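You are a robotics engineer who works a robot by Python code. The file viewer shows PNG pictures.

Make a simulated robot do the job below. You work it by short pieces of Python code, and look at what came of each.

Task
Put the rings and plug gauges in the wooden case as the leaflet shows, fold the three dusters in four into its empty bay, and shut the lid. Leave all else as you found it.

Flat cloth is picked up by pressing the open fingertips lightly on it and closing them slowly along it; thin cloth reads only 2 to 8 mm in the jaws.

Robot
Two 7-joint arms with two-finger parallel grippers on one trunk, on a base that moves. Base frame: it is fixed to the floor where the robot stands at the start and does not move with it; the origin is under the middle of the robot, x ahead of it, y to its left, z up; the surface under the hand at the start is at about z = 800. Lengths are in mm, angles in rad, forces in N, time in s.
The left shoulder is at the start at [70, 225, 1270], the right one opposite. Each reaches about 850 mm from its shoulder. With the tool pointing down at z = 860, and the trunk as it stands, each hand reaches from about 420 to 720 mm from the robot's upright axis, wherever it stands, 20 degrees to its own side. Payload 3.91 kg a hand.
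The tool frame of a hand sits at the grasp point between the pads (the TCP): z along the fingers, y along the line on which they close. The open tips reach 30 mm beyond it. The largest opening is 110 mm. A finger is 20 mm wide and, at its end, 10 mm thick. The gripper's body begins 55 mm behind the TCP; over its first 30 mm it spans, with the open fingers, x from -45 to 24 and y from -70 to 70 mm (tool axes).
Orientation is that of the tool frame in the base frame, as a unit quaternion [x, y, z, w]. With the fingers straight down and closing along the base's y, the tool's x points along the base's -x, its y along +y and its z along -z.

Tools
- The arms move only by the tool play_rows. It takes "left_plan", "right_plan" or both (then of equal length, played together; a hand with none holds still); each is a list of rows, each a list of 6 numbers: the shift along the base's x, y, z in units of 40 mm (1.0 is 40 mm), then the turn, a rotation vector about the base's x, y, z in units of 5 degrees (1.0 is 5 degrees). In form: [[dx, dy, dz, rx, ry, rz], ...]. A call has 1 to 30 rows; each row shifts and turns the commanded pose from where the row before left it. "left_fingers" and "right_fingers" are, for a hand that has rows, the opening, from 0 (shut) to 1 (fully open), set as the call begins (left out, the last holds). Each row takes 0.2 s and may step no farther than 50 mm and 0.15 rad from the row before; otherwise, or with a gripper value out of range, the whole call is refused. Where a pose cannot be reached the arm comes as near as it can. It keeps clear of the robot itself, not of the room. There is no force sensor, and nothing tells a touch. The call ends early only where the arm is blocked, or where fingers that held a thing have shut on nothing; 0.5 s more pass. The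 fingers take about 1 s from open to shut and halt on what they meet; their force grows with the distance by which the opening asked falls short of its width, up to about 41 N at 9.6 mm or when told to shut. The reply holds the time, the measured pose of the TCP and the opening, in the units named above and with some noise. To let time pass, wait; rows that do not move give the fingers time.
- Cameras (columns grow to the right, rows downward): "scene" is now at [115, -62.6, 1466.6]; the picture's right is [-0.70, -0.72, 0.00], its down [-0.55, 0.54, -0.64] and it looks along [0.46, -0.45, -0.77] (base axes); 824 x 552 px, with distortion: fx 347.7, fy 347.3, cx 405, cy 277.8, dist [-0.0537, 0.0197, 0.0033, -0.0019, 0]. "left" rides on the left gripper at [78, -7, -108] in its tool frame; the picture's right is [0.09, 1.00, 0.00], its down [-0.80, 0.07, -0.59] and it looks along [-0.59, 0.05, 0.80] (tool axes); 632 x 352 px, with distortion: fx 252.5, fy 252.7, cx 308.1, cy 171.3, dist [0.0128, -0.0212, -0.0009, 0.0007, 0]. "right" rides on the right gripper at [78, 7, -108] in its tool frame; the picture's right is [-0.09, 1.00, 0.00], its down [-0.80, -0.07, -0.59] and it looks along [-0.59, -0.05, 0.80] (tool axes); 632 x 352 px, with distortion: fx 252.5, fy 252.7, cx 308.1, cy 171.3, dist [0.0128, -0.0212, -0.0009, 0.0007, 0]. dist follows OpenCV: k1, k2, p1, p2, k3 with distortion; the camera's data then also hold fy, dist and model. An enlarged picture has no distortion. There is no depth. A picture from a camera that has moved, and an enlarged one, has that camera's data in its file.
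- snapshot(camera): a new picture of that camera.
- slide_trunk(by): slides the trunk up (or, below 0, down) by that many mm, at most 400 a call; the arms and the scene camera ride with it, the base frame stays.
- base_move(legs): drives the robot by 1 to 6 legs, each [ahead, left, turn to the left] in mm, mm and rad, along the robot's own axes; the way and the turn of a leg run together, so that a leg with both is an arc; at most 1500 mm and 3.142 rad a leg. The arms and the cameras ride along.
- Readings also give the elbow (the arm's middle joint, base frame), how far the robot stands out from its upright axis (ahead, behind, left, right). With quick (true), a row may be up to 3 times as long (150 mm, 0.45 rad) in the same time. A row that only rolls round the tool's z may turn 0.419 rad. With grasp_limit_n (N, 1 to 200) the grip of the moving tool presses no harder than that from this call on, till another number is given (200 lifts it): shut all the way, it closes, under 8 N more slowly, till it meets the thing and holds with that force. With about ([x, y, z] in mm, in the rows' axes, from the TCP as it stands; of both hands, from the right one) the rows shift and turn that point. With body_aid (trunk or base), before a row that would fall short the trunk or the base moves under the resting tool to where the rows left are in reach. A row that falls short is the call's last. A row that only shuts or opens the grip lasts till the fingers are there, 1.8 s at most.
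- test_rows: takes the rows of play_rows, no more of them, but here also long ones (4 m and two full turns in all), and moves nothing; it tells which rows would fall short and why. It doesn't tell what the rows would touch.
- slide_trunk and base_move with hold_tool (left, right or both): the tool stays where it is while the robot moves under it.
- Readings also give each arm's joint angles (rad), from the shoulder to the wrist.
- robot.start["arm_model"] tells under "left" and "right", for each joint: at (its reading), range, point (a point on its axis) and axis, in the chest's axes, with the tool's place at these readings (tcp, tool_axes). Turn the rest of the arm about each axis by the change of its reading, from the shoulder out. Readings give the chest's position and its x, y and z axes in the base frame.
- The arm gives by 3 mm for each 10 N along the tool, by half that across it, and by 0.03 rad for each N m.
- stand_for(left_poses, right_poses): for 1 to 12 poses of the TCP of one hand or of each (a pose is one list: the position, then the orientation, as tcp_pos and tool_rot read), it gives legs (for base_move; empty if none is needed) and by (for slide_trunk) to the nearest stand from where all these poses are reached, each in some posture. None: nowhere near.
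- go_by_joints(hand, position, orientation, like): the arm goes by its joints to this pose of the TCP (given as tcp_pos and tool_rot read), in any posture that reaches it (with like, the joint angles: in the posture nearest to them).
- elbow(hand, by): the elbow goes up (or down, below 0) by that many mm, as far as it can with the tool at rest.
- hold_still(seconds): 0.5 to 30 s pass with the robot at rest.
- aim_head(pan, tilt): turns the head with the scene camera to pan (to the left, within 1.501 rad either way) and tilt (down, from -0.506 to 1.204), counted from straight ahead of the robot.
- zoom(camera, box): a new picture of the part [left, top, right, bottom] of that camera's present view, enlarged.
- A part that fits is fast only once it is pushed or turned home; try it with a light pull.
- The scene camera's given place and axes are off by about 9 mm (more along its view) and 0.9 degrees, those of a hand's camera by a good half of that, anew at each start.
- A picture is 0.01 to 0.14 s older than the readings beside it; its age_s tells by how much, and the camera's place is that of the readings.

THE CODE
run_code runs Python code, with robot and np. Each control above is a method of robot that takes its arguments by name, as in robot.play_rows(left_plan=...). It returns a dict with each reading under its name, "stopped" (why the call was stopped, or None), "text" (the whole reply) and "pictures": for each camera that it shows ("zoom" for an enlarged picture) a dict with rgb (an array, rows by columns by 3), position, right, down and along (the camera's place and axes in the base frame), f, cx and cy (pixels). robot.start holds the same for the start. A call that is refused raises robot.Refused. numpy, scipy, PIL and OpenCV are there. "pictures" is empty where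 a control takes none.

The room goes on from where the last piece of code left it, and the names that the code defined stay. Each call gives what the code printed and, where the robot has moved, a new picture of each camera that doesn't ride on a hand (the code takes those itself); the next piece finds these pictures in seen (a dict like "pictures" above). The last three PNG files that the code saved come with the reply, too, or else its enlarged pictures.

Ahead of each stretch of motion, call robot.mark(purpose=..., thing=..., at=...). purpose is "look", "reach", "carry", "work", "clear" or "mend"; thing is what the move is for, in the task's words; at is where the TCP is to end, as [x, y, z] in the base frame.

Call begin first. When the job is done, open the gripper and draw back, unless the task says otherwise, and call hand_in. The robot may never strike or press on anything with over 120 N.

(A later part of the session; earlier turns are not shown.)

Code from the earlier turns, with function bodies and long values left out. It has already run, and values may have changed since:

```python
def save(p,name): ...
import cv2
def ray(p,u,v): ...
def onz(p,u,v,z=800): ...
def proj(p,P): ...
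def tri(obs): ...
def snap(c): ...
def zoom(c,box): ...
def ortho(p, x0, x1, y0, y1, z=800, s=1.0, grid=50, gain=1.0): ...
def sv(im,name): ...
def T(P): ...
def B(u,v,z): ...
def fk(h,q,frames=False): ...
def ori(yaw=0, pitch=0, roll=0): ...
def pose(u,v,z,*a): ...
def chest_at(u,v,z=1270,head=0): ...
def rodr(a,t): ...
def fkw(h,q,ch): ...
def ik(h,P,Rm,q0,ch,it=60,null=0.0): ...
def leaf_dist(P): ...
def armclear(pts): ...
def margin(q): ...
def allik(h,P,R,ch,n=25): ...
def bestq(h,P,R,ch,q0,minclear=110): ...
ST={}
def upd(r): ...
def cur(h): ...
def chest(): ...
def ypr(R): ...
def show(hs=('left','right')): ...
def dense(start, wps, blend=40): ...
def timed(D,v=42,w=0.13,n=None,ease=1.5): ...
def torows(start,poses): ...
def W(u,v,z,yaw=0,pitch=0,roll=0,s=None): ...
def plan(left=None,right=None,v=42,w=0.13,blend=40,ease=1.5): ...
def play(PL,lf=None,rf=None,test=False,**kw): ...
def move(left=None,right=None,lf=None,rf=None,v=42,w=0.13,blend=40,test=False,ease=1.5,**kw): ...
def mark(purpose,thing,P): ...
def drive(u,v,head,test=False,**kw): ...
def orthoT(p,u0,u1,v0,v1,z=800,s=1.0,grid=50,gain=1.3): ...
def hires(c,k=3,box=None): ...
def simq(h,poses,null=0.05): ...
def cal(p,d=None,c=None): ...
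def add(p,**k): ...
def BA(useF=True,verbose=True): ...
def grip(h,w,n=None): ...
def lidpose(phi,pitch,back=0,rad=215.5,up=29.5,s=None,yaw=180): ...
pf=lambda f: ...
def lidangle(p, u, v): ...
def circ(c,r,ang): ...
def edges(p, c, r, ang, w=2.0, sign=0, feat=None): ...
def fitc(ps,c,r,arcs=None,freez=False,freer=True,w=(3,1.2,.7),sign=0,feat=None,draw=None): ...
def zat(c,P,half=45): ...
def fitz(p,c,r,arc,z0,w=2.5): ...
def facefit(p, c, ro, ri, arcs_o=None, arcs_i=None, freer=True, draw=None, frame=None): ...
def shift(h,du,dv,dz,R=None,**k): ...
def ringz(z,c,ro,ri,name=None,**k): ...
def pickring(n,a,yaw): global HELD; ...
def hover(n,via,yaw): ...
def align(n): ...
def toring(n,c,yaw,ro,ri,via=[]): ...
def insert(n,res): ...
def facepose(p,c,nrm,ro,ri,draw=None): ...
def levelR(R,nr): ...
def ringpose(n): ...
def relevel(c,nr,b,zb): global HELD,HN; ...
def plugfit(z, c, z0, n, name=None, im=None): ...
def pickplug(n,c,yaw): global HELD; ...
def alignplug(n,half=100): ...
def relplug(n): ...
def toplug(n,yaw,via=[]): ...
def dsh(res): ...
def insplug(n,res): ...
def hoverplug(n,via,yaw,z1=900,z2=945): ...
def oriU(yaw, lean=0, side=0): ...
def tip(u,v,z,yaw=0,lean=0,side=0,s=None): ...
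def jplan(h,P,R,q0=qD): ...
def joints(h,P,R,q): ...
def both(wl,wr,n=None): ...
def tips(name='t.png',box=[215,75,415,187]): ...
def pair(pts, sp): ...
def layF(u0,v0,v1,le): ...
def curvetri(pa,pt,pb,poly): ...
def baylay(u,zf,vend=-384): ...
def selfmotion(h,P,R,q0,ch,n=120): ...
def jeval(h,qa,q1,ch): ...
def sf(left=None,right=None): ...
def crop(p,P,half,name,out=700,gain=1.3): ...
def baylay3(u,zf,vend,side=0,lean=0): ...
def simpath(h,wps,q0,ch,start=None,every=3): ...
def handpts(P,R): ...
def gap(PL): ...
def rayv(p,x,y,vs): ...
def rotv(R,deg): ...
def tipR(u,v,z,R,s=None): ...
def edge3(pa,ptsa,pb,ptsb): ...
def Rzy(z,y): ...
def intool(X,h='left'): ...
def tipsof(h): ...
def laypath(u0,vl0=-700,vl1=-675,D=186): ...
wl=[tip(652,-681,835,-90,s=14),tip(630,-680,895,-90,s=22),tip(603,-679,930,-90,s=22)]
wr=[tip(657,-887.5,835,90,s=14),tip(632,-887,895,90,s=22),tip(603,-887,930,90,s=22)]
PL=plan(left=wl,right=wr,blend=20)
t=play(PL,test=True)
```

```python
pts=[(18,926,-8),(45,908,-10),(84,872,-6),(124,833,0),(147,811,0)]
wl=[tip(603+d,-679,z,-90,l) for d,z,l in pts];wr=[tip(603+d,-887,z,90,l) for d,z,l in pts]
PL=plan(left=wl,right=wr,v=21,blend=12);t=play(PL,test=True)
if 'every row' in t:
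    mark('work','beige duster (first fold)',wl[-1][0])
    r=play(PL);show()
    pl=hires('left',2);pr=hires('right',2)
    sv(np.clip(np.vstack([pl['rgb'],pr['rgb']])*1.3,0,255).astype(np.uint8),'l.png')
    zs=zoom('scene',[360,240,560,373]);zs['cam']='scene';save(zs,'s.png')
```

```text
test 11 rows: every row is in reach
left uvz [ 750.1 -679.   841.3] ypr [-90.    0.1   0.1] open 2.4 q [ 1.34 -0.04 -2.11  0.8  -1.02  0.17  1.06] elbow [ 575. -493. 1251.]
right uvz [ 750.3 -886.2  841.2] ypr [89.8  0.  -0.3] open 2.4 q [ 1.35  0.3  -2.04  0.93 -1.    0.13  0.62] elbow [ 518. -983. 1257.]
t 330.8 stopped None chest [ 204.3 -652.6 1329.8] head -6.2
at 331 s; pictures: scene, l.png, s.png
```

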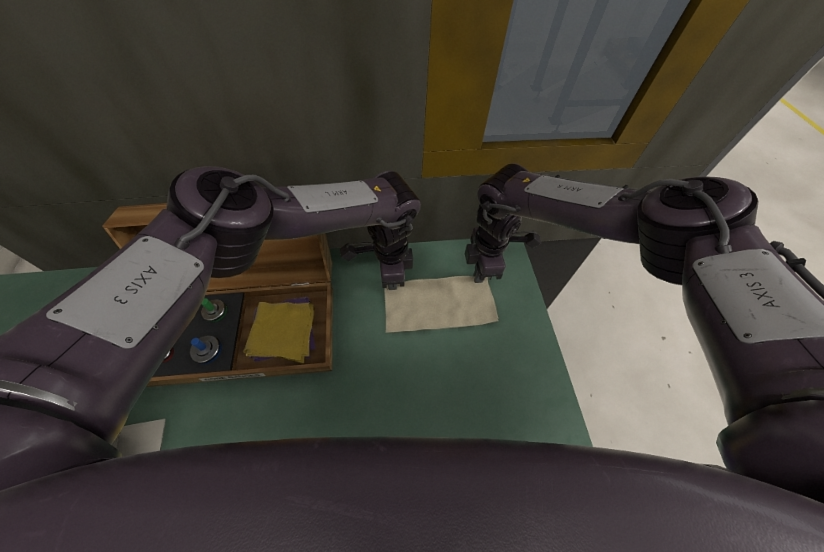

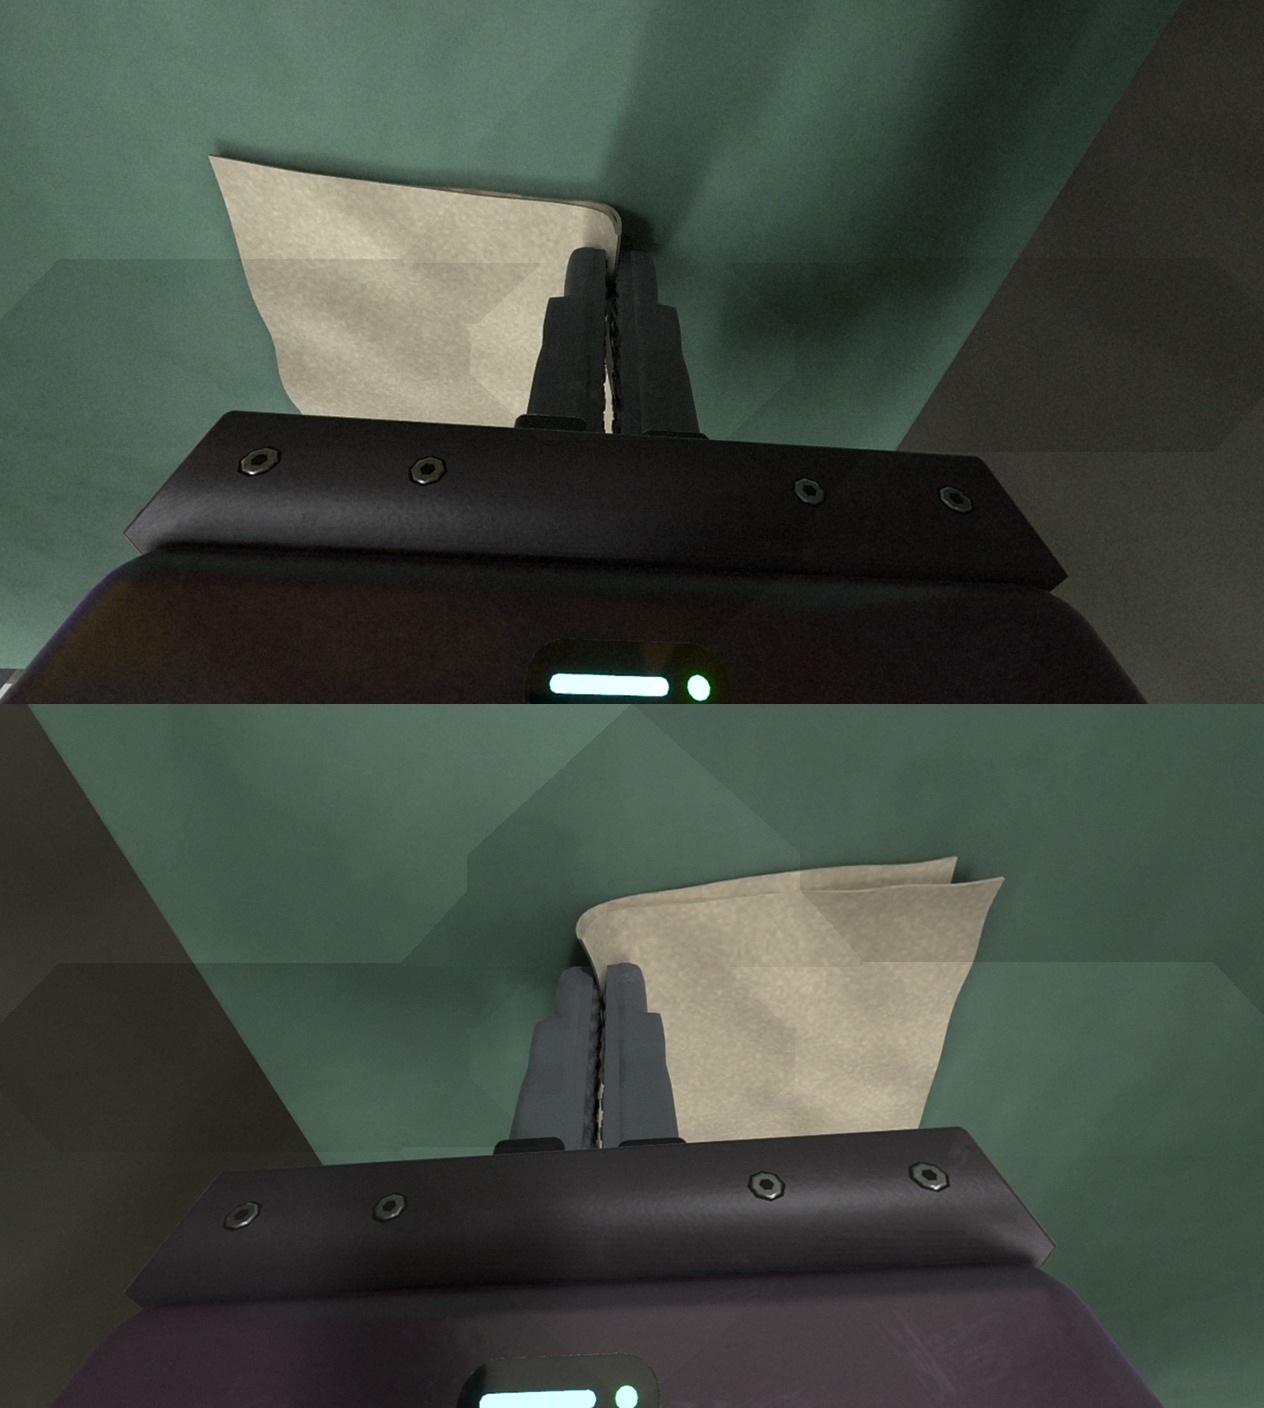

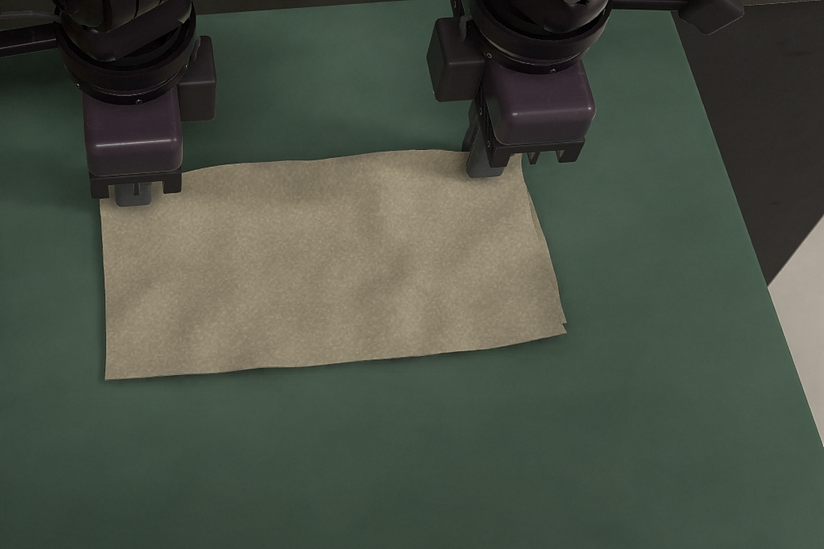

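```python
z=zoom('left',[90,55,250,144]);sv(cv2.resize(np.clip(z['rgb']*1.5,0,255).astype(np.uint8),None,fx=2,fy=2),'l.png')
z=zoom('scene',[375,305,425,340]);sv(np.clip(z['rgb']*1.5,0,255).astype(np.uint8),'s.png')
ps=hires('scene',3,[220,240,560,400]);sv(orthoT(cal(ps),540,820,-960,-300,804,1.9,20),'o.png')
print(T(onz(cal(pl),209,155,804)).round(),T(onz(cal(pr),1003,878-704,804)).round(),T(onz(cal(pr),957,857-704,802)).round())
```

```text
[ 638. -655.  804.] [ 636. -910.  804.] [ 649. -916.  802.]
at 331 s; pictures: l.png, s.png, o.png
```

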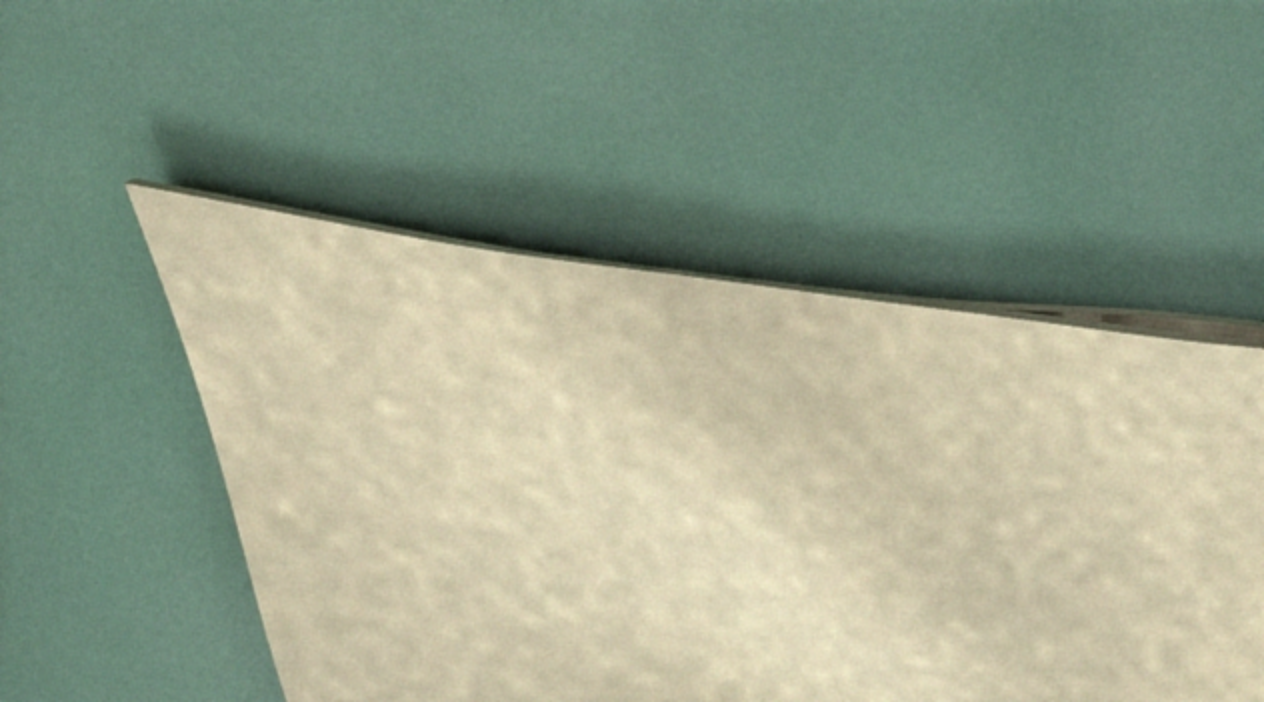

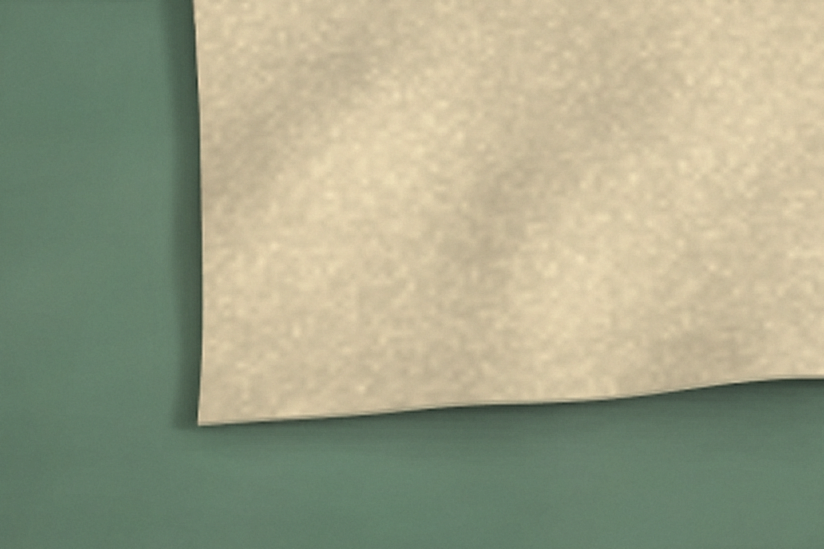

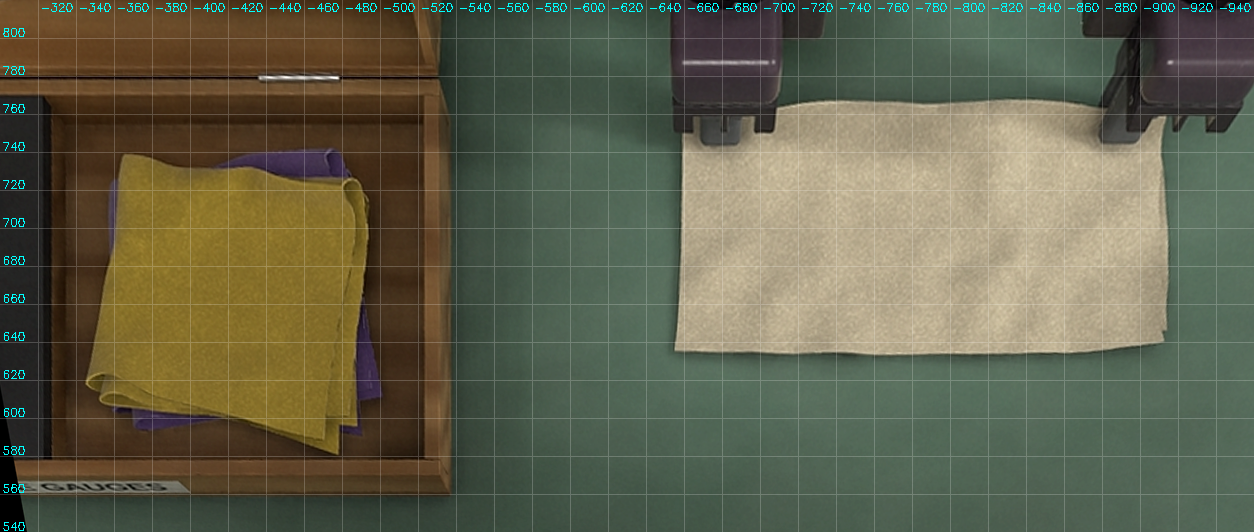

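```python
wl=[tip(753,-680,852,-90,s=18),tip(715,-740,872,-140),tip(697,-783,850,-180)]
wr=[tip(753,-887,852,90,s=18),tip(700,-960,900,90,0,5),tip(640,-1010,940,90,0,10)]
PL=plan(left=wl,right=wr,v=32,w=0.145,blend=20);print(gap(PL));t=play(PL,test=True)
simpath('left',wl+[tip(697,-783,800,-180)],ST['left_joint angles'],chest(),every=4)
if 'every row' in t:
    mark('clear','beige duster',wl[0][0])
    r=both(28,28)
    PL=plan(left=wl,right=wr,v=32,w=0.145,blend=20)
    mark('reach','beige duster (middle of the strip)',wl[-1][0])
    r=play(PL,lf=44,rf=28);show()
    ps=hires('scene',3,[360,240,560,400]);o1=orthoT(cal(ps),580,820,-950,-620,804,1.9,20)
    pl=hires('left',2)
    sv(np.hstack([o1,orthoT(cal(pl),580,820,-950,-620,804,1.9,20)]),'o.png')
    sv(np.clip(pl['rgb']*1.3,0,255).astype(np.uint8),'l.png')
```

```text
90.07192180202004
test 15 rows: every row is in reach
     [ 751. -679.  847.] [1.26, -0.03, -1.88, 0.71, -1.14, 0.01, 0.9] 0 [ 572. -490. 1231.]
     [ 741. -699.  888.] [1.34, -0.01, -1.87, 0.85, -1.2, 0.01, 0.73] 0 [ 580. -486. 1256.]
     [ 718. -736.  899.] [1.37, -0.09, -1.89, 0.88, -1.21, 0.03, 0.3] 0 [ 577. -508. 1264.]
     [ 703. -770.  887.] [1.31, -0.2, -1.86, 0.75, -1.22, -0.01, -0.27] 0 [ 563. -540. 1249.]
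     [ 697. -783.  830.] [0.98, -0.3, -1.14, 0.37, -1.14, -0.72, -1.09] 0 [ 519. -564. 1180.]
left worst 0.1 margin 0.06
left uvz [ 696.4 -782.7  879.2] ypr [179.9  -0.3  -0.2] open 43.8 q [ 1.4  -0.26 -2.11  0.82 -1.08  0.2  -0.29] elbow [ 559. -556. 1271.]
right uvz [  639.8 -1016.    969.5] ypr [90.1 10.  -0. ] open 28.3 q [ 1.64  1.06 -1.99  1.64 -1.13  0.16  0.48] elbow [  381. -1149.  1333.]
t 335.3 stopped None chest [ 203.4 -654.4 1329.4] head -6.2
at 335 s; pictures: scene, o.png, l.png
```

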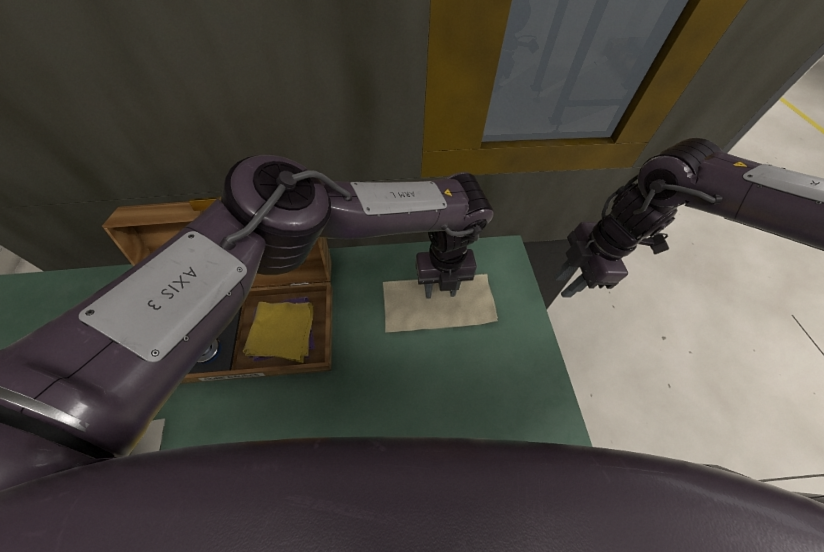

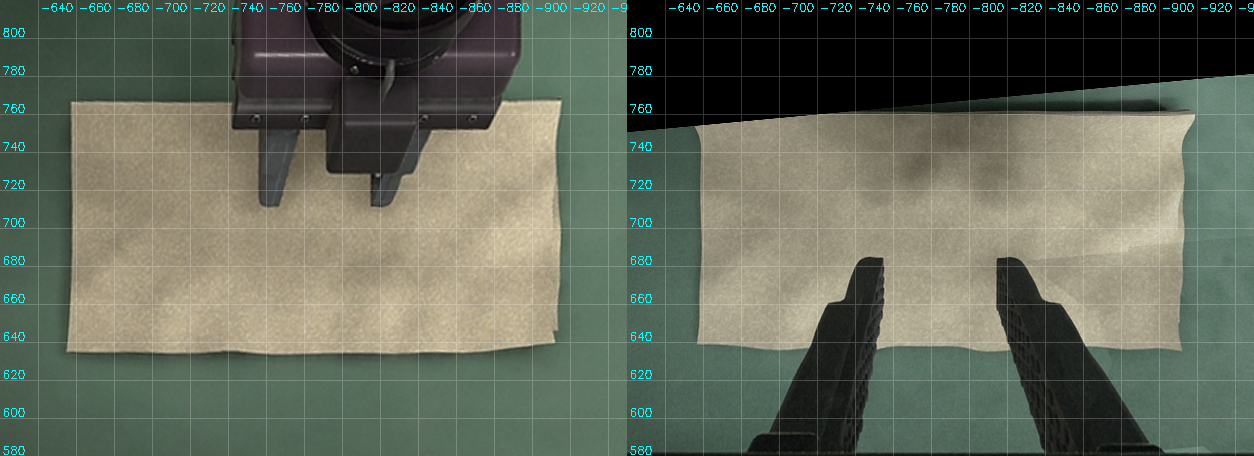

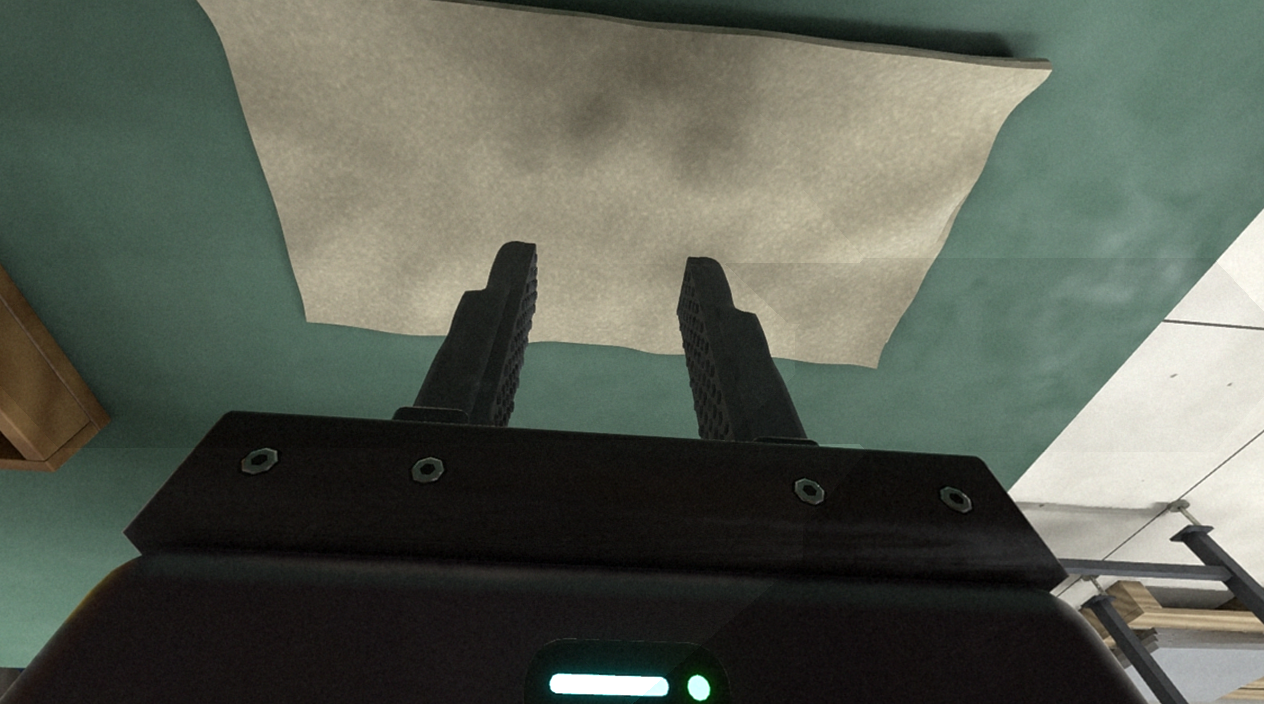

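```python
wl=[tip(694.5,-785,814,-180,s=20),tip(694.5,-785,800.3,-180,s=7)]
PL=plan(left=wl,blend=4);t=play(PL,test=True)
if 'every row' in t:
    mark('reach','beige duster (middle of the strip)',wl[-1][0])
    r=play(PL);show(['left'])
    r=grip('left',0,7);show(['left'])
    z=zoom('left',[150,10,470,187]);sv(cv2.resize(np.clip(z['rgb']*1.4,0,255).astype(np.uint8),None,fx=2,fy=2),'l.png')
    z=zoom('scene',[370,255,520,355]);sv(np.clip(z['rgb']*1.3,0,255).astype(np.uint8),'s.png')
```

```text
test 6 rows: every row is in reach
left uvz [ 694.9 -785.4  832. ] ypr [-180.    -0.2    0.3] open 43.8 q [ 0.85 -0.24 -0.88  0.53 -1.08 -1.   -1.24] elbow [ 505. -544. 1151.]
t 338.6 stopped None chest [ 202.4 -654.  1330.5] head -6.2
left uvz [ 695.3 -785.5  831.9] ypr [-179.8    0.3    0.2] open 2.1 q [ 0.86 -0.25 -0.87  0.51 -1.08 -1.   -1.24] elbow [ 506. -547. 1153.]
t 341.9 stopped None chest [ 203.  -654.2 1330.4] head -6.2
at 342 s; pictures: scene, l.png, s.png
```

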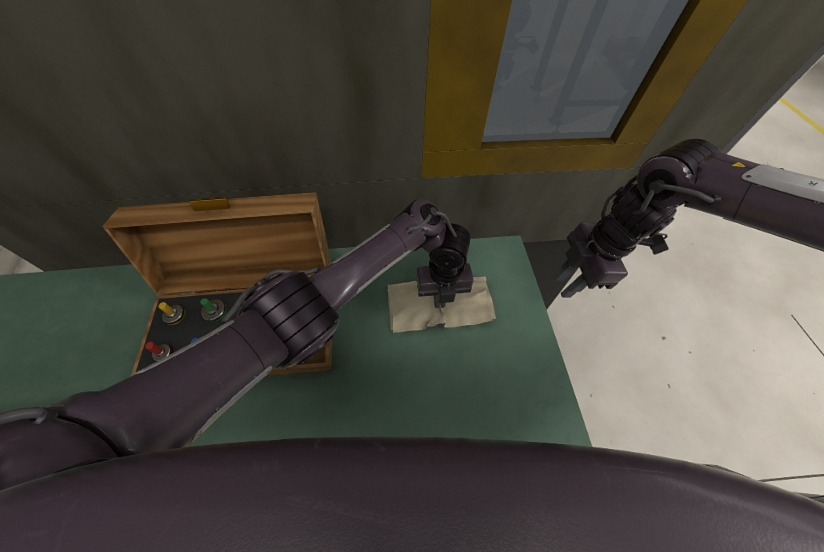

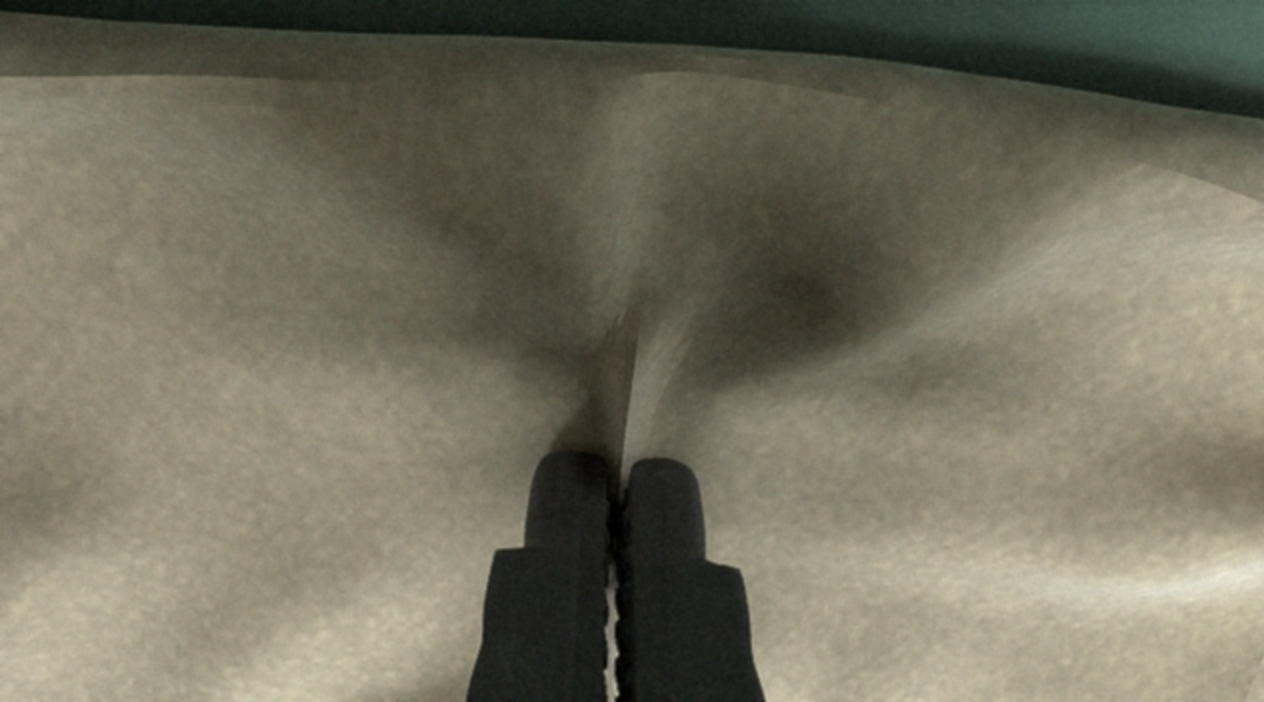

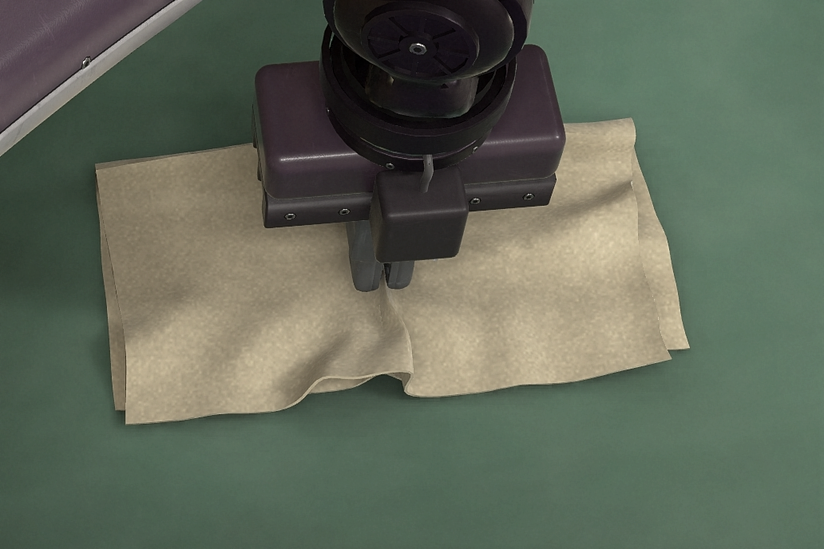

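```python
wl=[tip(693,-784,838,-180,s=13)]
PL=plan(left=wl);t=play(PL,test=True)
if 'every row' in t:
    mark('work','beige duster (second fold)',wl[-1][0])
    r=play(PL);show(['left'])
    z=zoom('left',[150,10,470,187]);sv(cv2.resize(np.clip(z['rgb']*1.4,0,255).astype(np.uint8),None,fx=2,fy=2),'l.png')
    z=zoom('scene',[370,255,520,355]);sv(np.clip(z['rgb']*1.3,0,255).astype(np.uint8),'s.png')
    z=zoom('right',[100,0,420,178]);sv(cv2.resize(np.clip(z['rgb']*1.4,0,255).astype(np.uint8),None,fx=2,fy=2),'r.png')
```

```text
test 5 rows: every row is in reach
left uvz [ 692.5 -783.7  866.4] ypr [-179.7   -0.1    0.1] open 2.4 q [ 0.85 -0.22 -0.82  0.65 -1.26 -1.08 -1.08] elbow [ 508. -536. 1150.]
t 343.6 stopped None chest [ 203.3 -654.3 1330.4] head -6.2
at 344 s; pictures: scene, l.png, s.png, r.png
```

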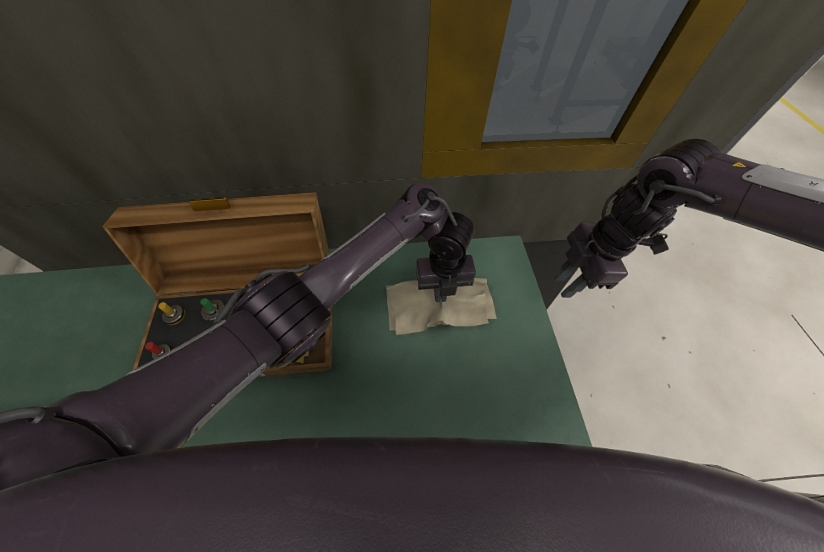

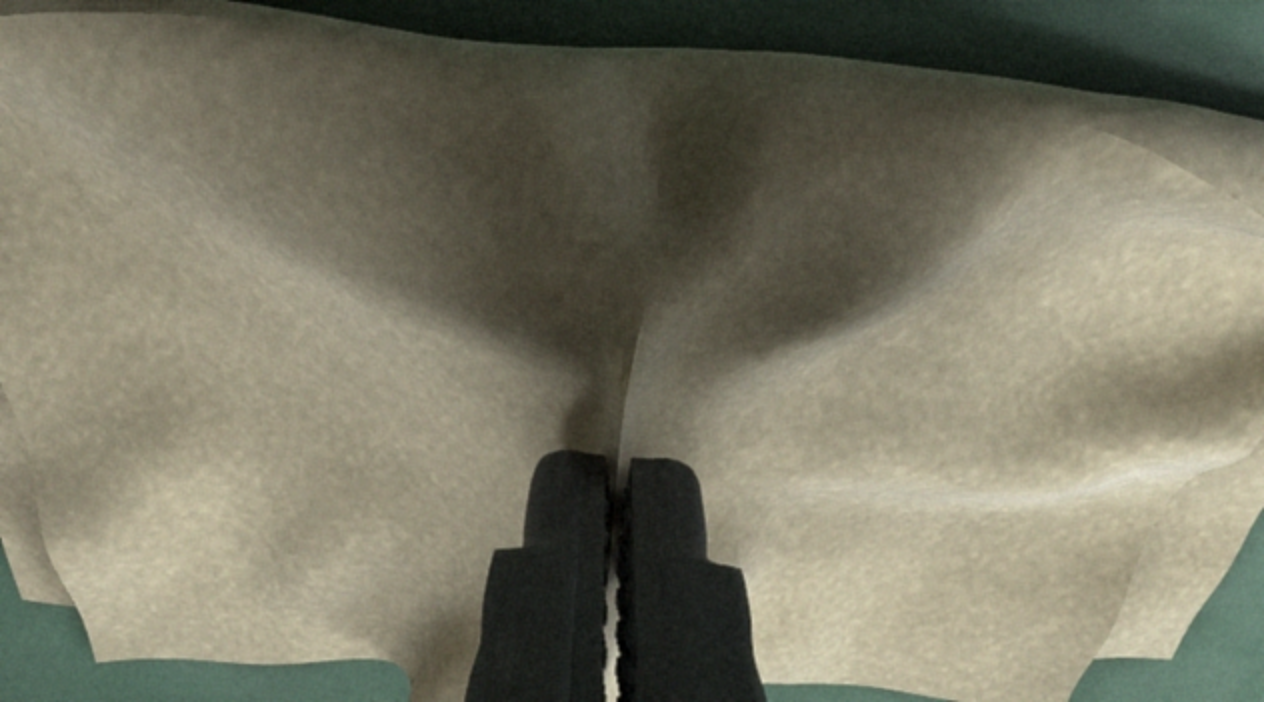

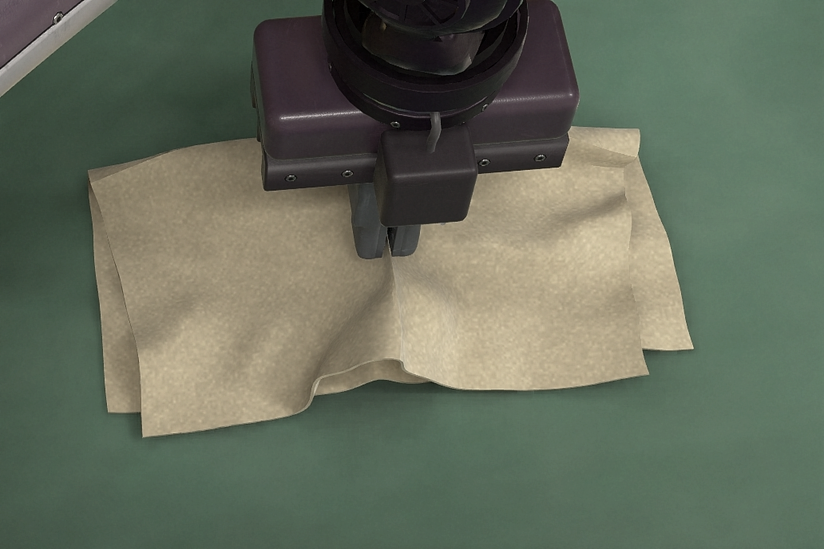

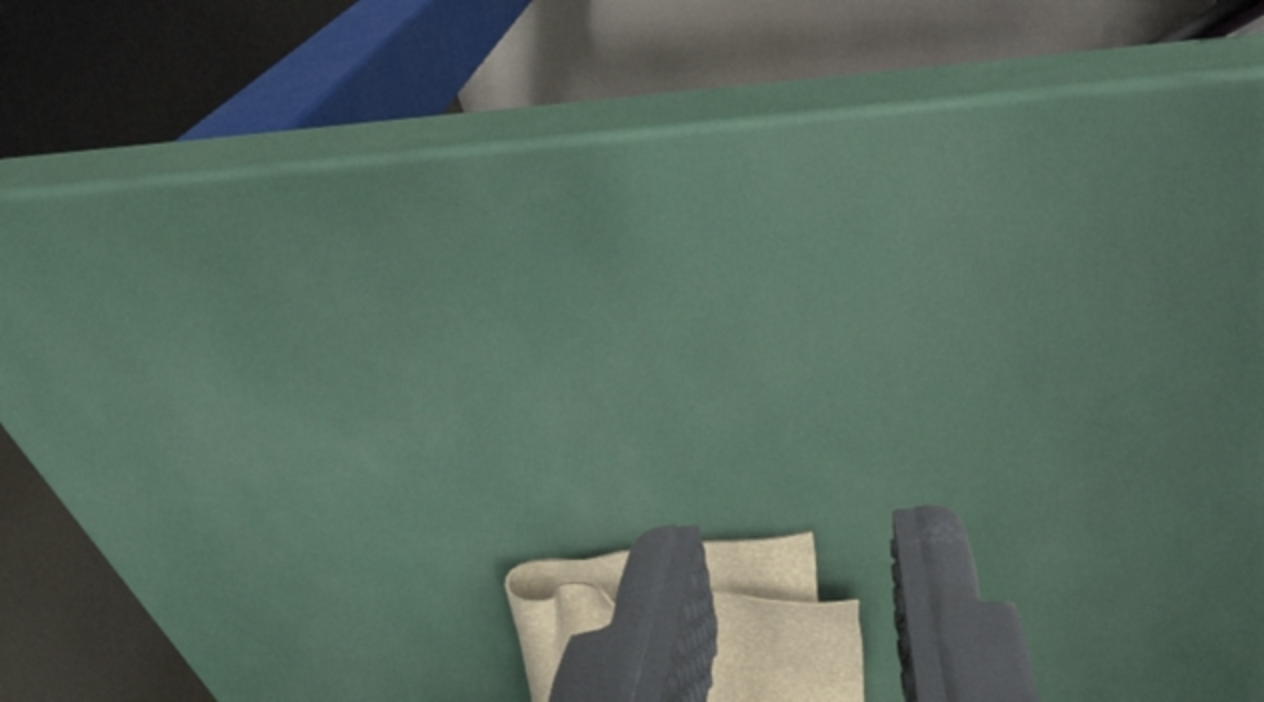

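```python
wl=[tip(696.5,-785,812,-180,s=14),tip(697,-785,801.2,-180,s=7)]
PL=plan(left=wl,blend=4);t=play(PL,test=True)
if 'every row' in t:
    mark('mend','beige duster (pinch both layers anew)',wl[-1][0])
    r=play(PL);show(['left'])
    r=grip('left',42);show(['left'])
    r=move(left=[tip(695,-785,822,-180,s=12)]);r=grip('left',72);show(['left'])
    z=zoom('scene',[370,255,520,355]);z['cam']='scene';sv(np.clip(z['rgb']*1.3,0,255).astype(np.uint8),'s.png')
    pl=hires('left',2)
    sv(np.hstack([orthoT(cal(z),580,820,-950,-620,804,1.9,20),orthoT(cal(pl),580,820,-950,-620,804,1.9,20)]),'o.png')
    sv(np.clip(pl['rgb']*1.3,0,255).astype(np.uint8),'l.png')
```

```text
test 5 rows: every row is in reach
left uvz [ 697.2 -785.3  831.9] ypr [179.7  -0.1   0.1] open 2.4 q [ 0.86 -0.25 -0.88  0.51 -1.08 -0.99 -1.25] elbow [ 507. -546. 1154.]
t 344.7 stopped None chest [ 203.2 -654.4 1330.5] head -6.2
left uvz [ 697.1 -786.2  831.9] ypr [179.7  -0.2   0.1] open 42.0 q [ 0.87 -0.25 -0.88  0.51 -1.08 -0.99 -1.25] elbow [ 507. -546. 1154.]
t 345.8 stopped None chest [ 202.8 -654.4 1330.4] head -6.2
left uvz [ 694.6 -784.1  851.2] ypr [-179.9    0.4   -0.1] open 72.4 q [ 0.87 -0.23 -0.85  0.58 -1.19 -1.03 -1.15] elbow [ 509. -542. 1154.]
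t 348.3 stopped None chest [ 203.3 -654.2 1330.4] head -6.2
at 348 s; pictures: scene, s.png, o.png, l.png
```

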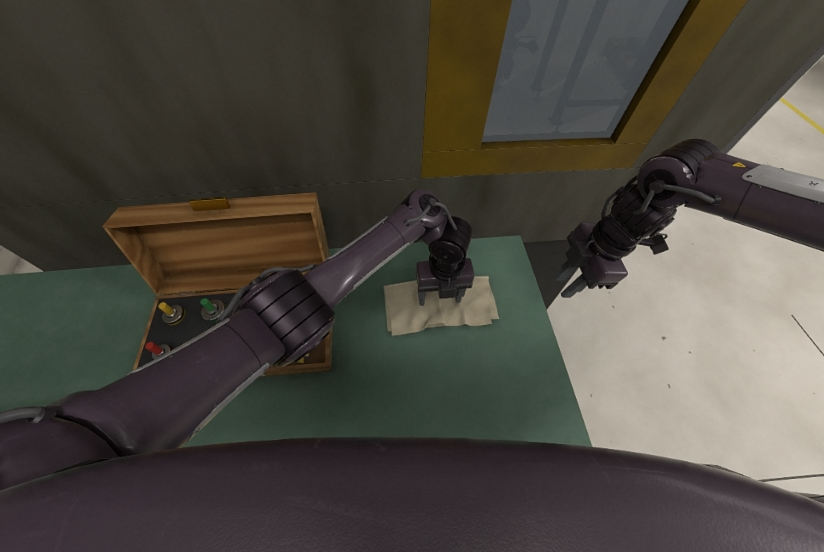

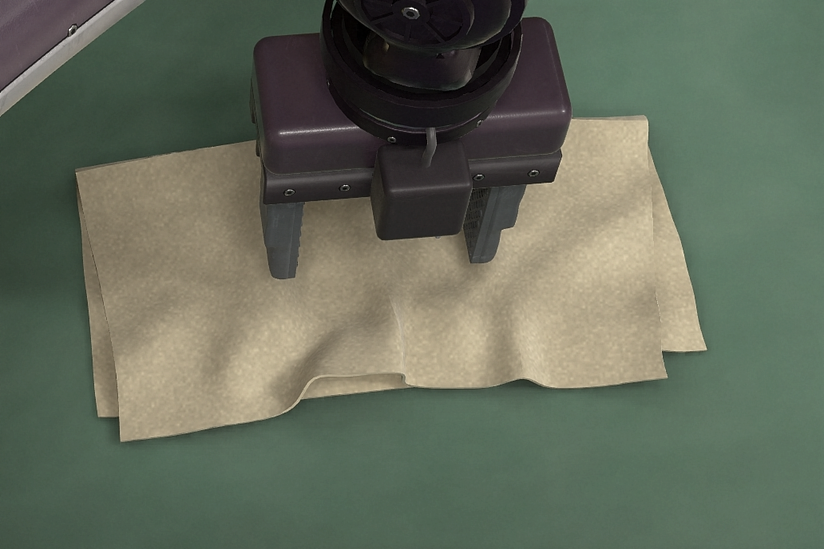

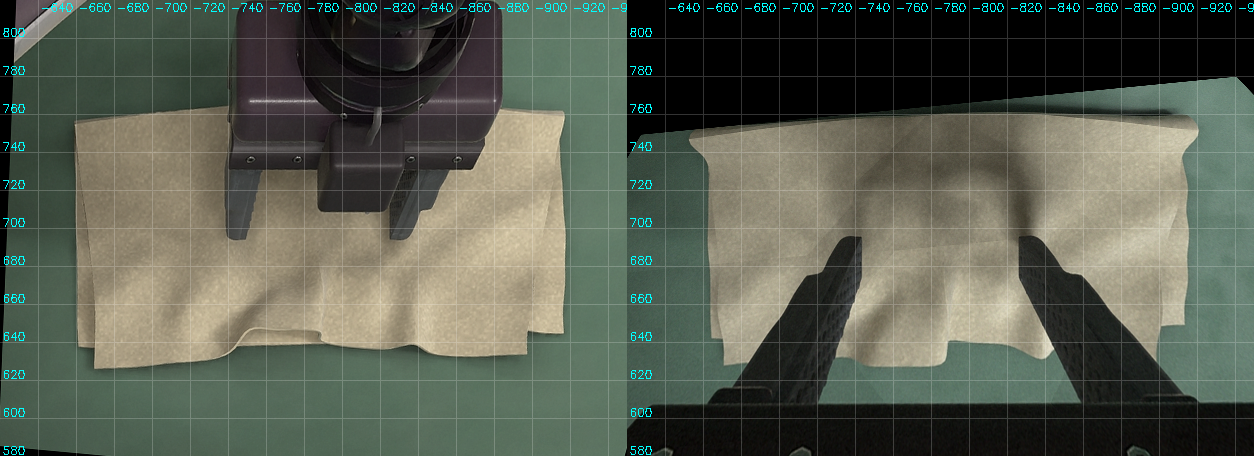

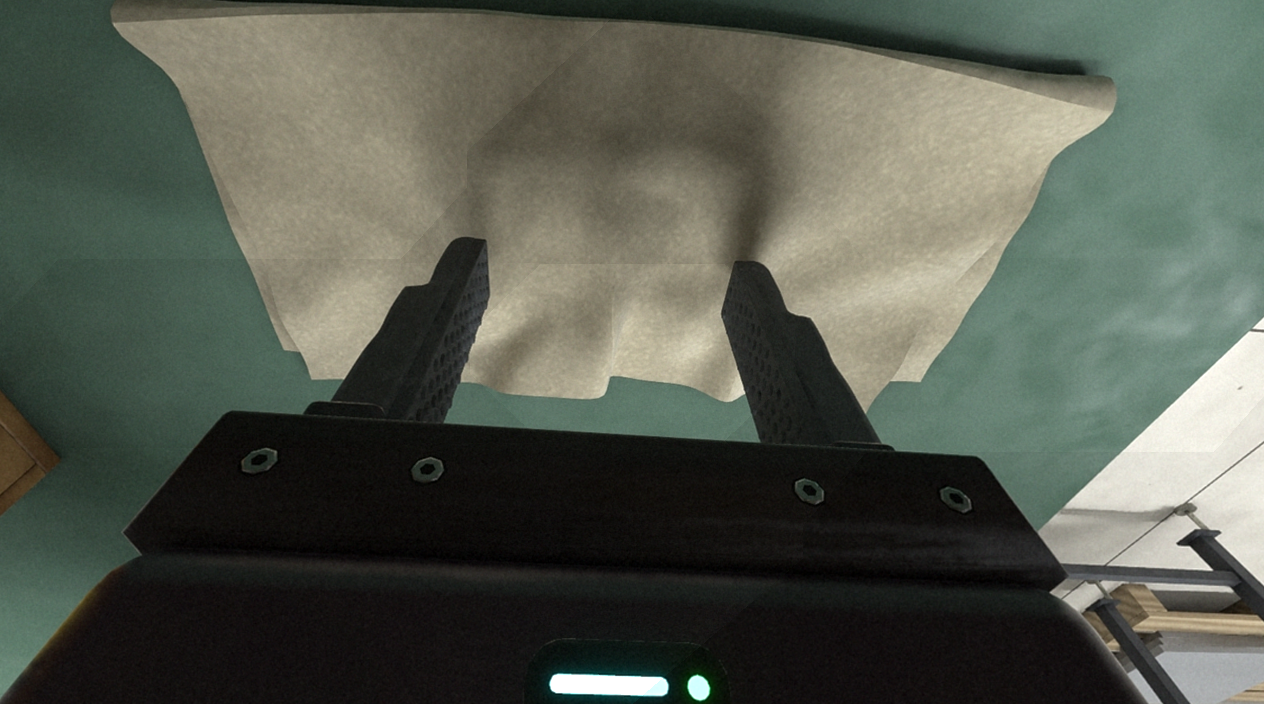

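```python
wl=[tip(692.5,-786.5,799.2,-180,s=8)]
PL=plan(left=wl,blend=4);t=play(PL,test=True)
if 'every row' in t:
    mark('mend','beige duster (pinch both layers anew)',wl[-1][0])
    r=play(PL);show(['left'])
    r=grip('left',0,7.5);show(['left'])
    z=zoom('left',[150,10,470,187]);sv(cv2.resize(np.clip(z['rgb']*1.4,0,255).astype(np.uint8),None,fx=2,fy=2),'l.png')
    z=zoom('scene',[370,255,520,355]);z['cam']='scene';sv(np.clip(z['rgb']*1.3,0,255).astype(np.uint8),'s.png')
```

```text
test 5 rows: every row is in reach
left uvz [ 693.1 -786.6  831.8] ypr [-179.9   -0.1   -0.1] open 72.4 q [ 0.86 -0.25 -0.89  0.52 -1.09 -0.99 -1.23] elbow [ 506. -546. 1153.]
t 349.5 stopped None chest [ 202.4 -654.  1330.6] head -6.2
left uvz [ 693.2 -787.7  831.8] ypr [179.8  -0.4   0.1] open 7.0 q [ 0.84 -0.24 -0.86  0.55 -1.07 -1.02 -1.26] elbow [ 503. -544. 1148.]
t 355.1 stopped None chest [ 202.6 -654.3 1330. ] head -6.2
at 355 s; pictures: scene, l.png, s.png
```

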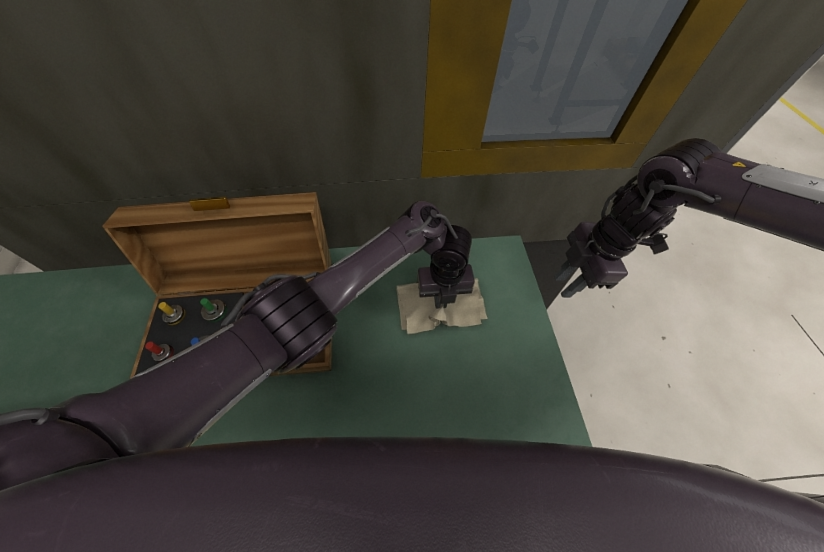

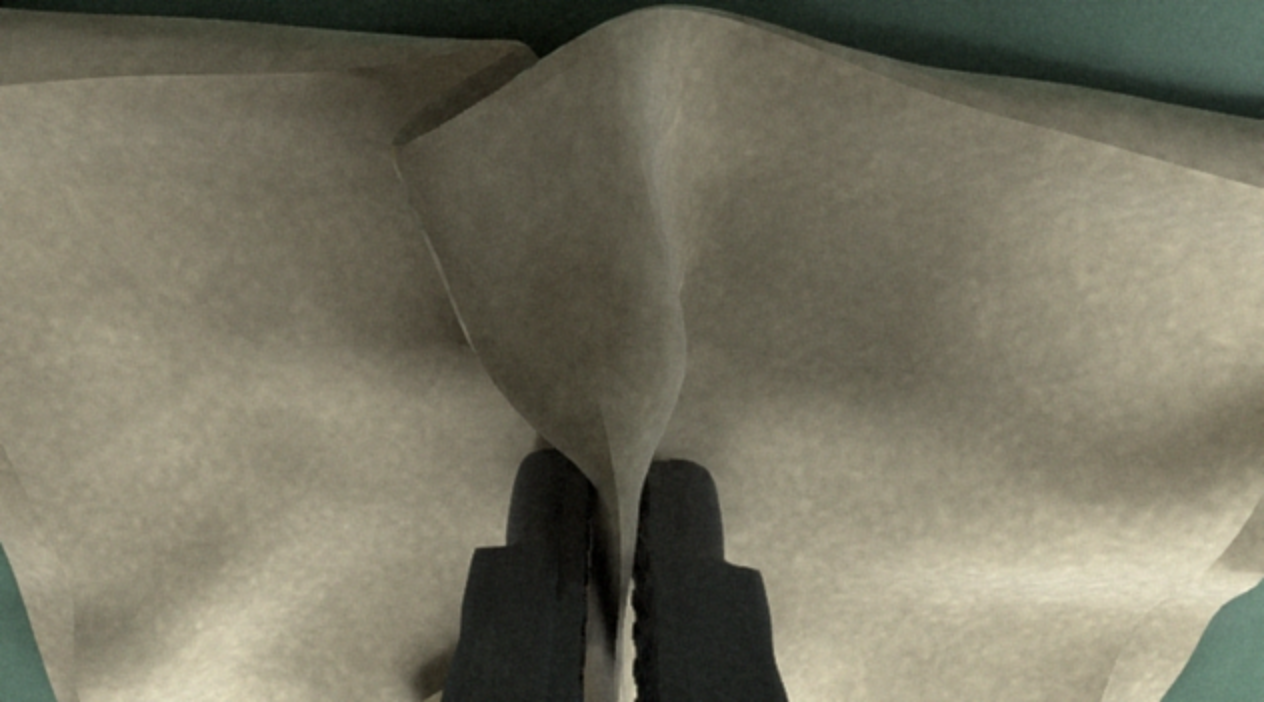

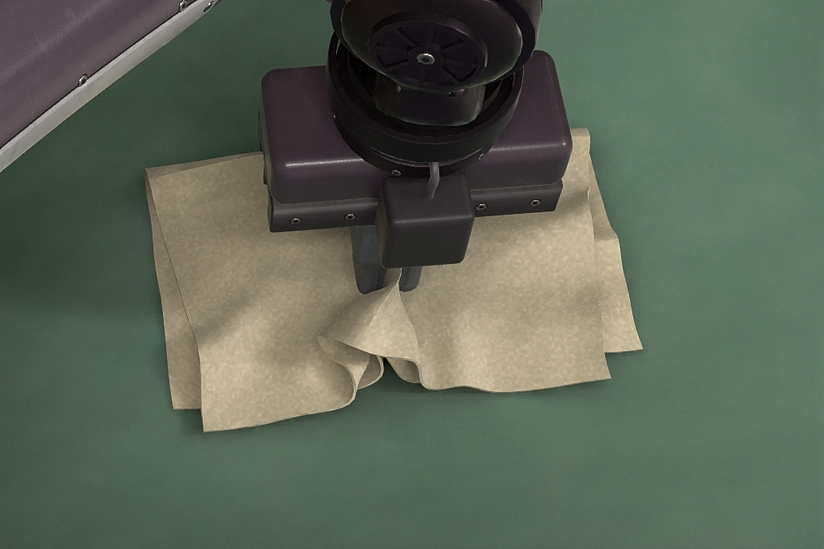

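```python
wl=[tip(691,-785,840,-180,s=13),tip(683,-772,900,-180,s=20),tip(668,-735,935,-180,s=22)]
PL=plan(left=wl,blend=20);t=play(PL,test=True)
if 'every row' in t:
    mark('work','beige duster (second fold)',wl[-1][0])
    r=grip('left',0,14);show(['left'])
    r=play(plan(left=wl,blend=20));show(['left'])
    pl=hires('left',2);sv(np.clip(pl['rgb']*1.3,0,255).astype(np.uint8),'l.png')
    zs=zoom('scene',[360,250,500,343]);zs['cam']='scene';sv(np.clip(zs['rgb']*1.3,0,255).astype(np.uint8),'s.png')
    zr=zoom('right',[190,95,410,217]);zr['cam']='right';sv(cv2.resize(np.clip(zr['rgb']*1.4,0,255).astype(np.uint8),None,fx=2,fy=2),'r.png')
```

```text
test 10 rows: every row is in reach
left uvz [ 693.1 -787.8  831.8] ypr [179.7  -0.4   0.4] open 3.8 q [ 0.84 -0.24 -0.86  0.55 -1.07 -1.02 -1.25] elbow [ 503. -542. 1147.]
t 356.1 stopped None chest [ 202.6 -654.3 1330. ] head -6.2
left uvz [ 666.9 -733.3  962.9] ypr [-179.9    0.2   -0.4] open 3.8 q [ 1.35  0.08 -1.6   1.26 -1.46 -0.2  -0.29] elbow [ 583. -461. 1264.]
t 359.1 stopped None chest [ 203.5 -654.1 1330.5] head -6.2
at 360 s; pictures: scene, l.png, s.png, r.png
```

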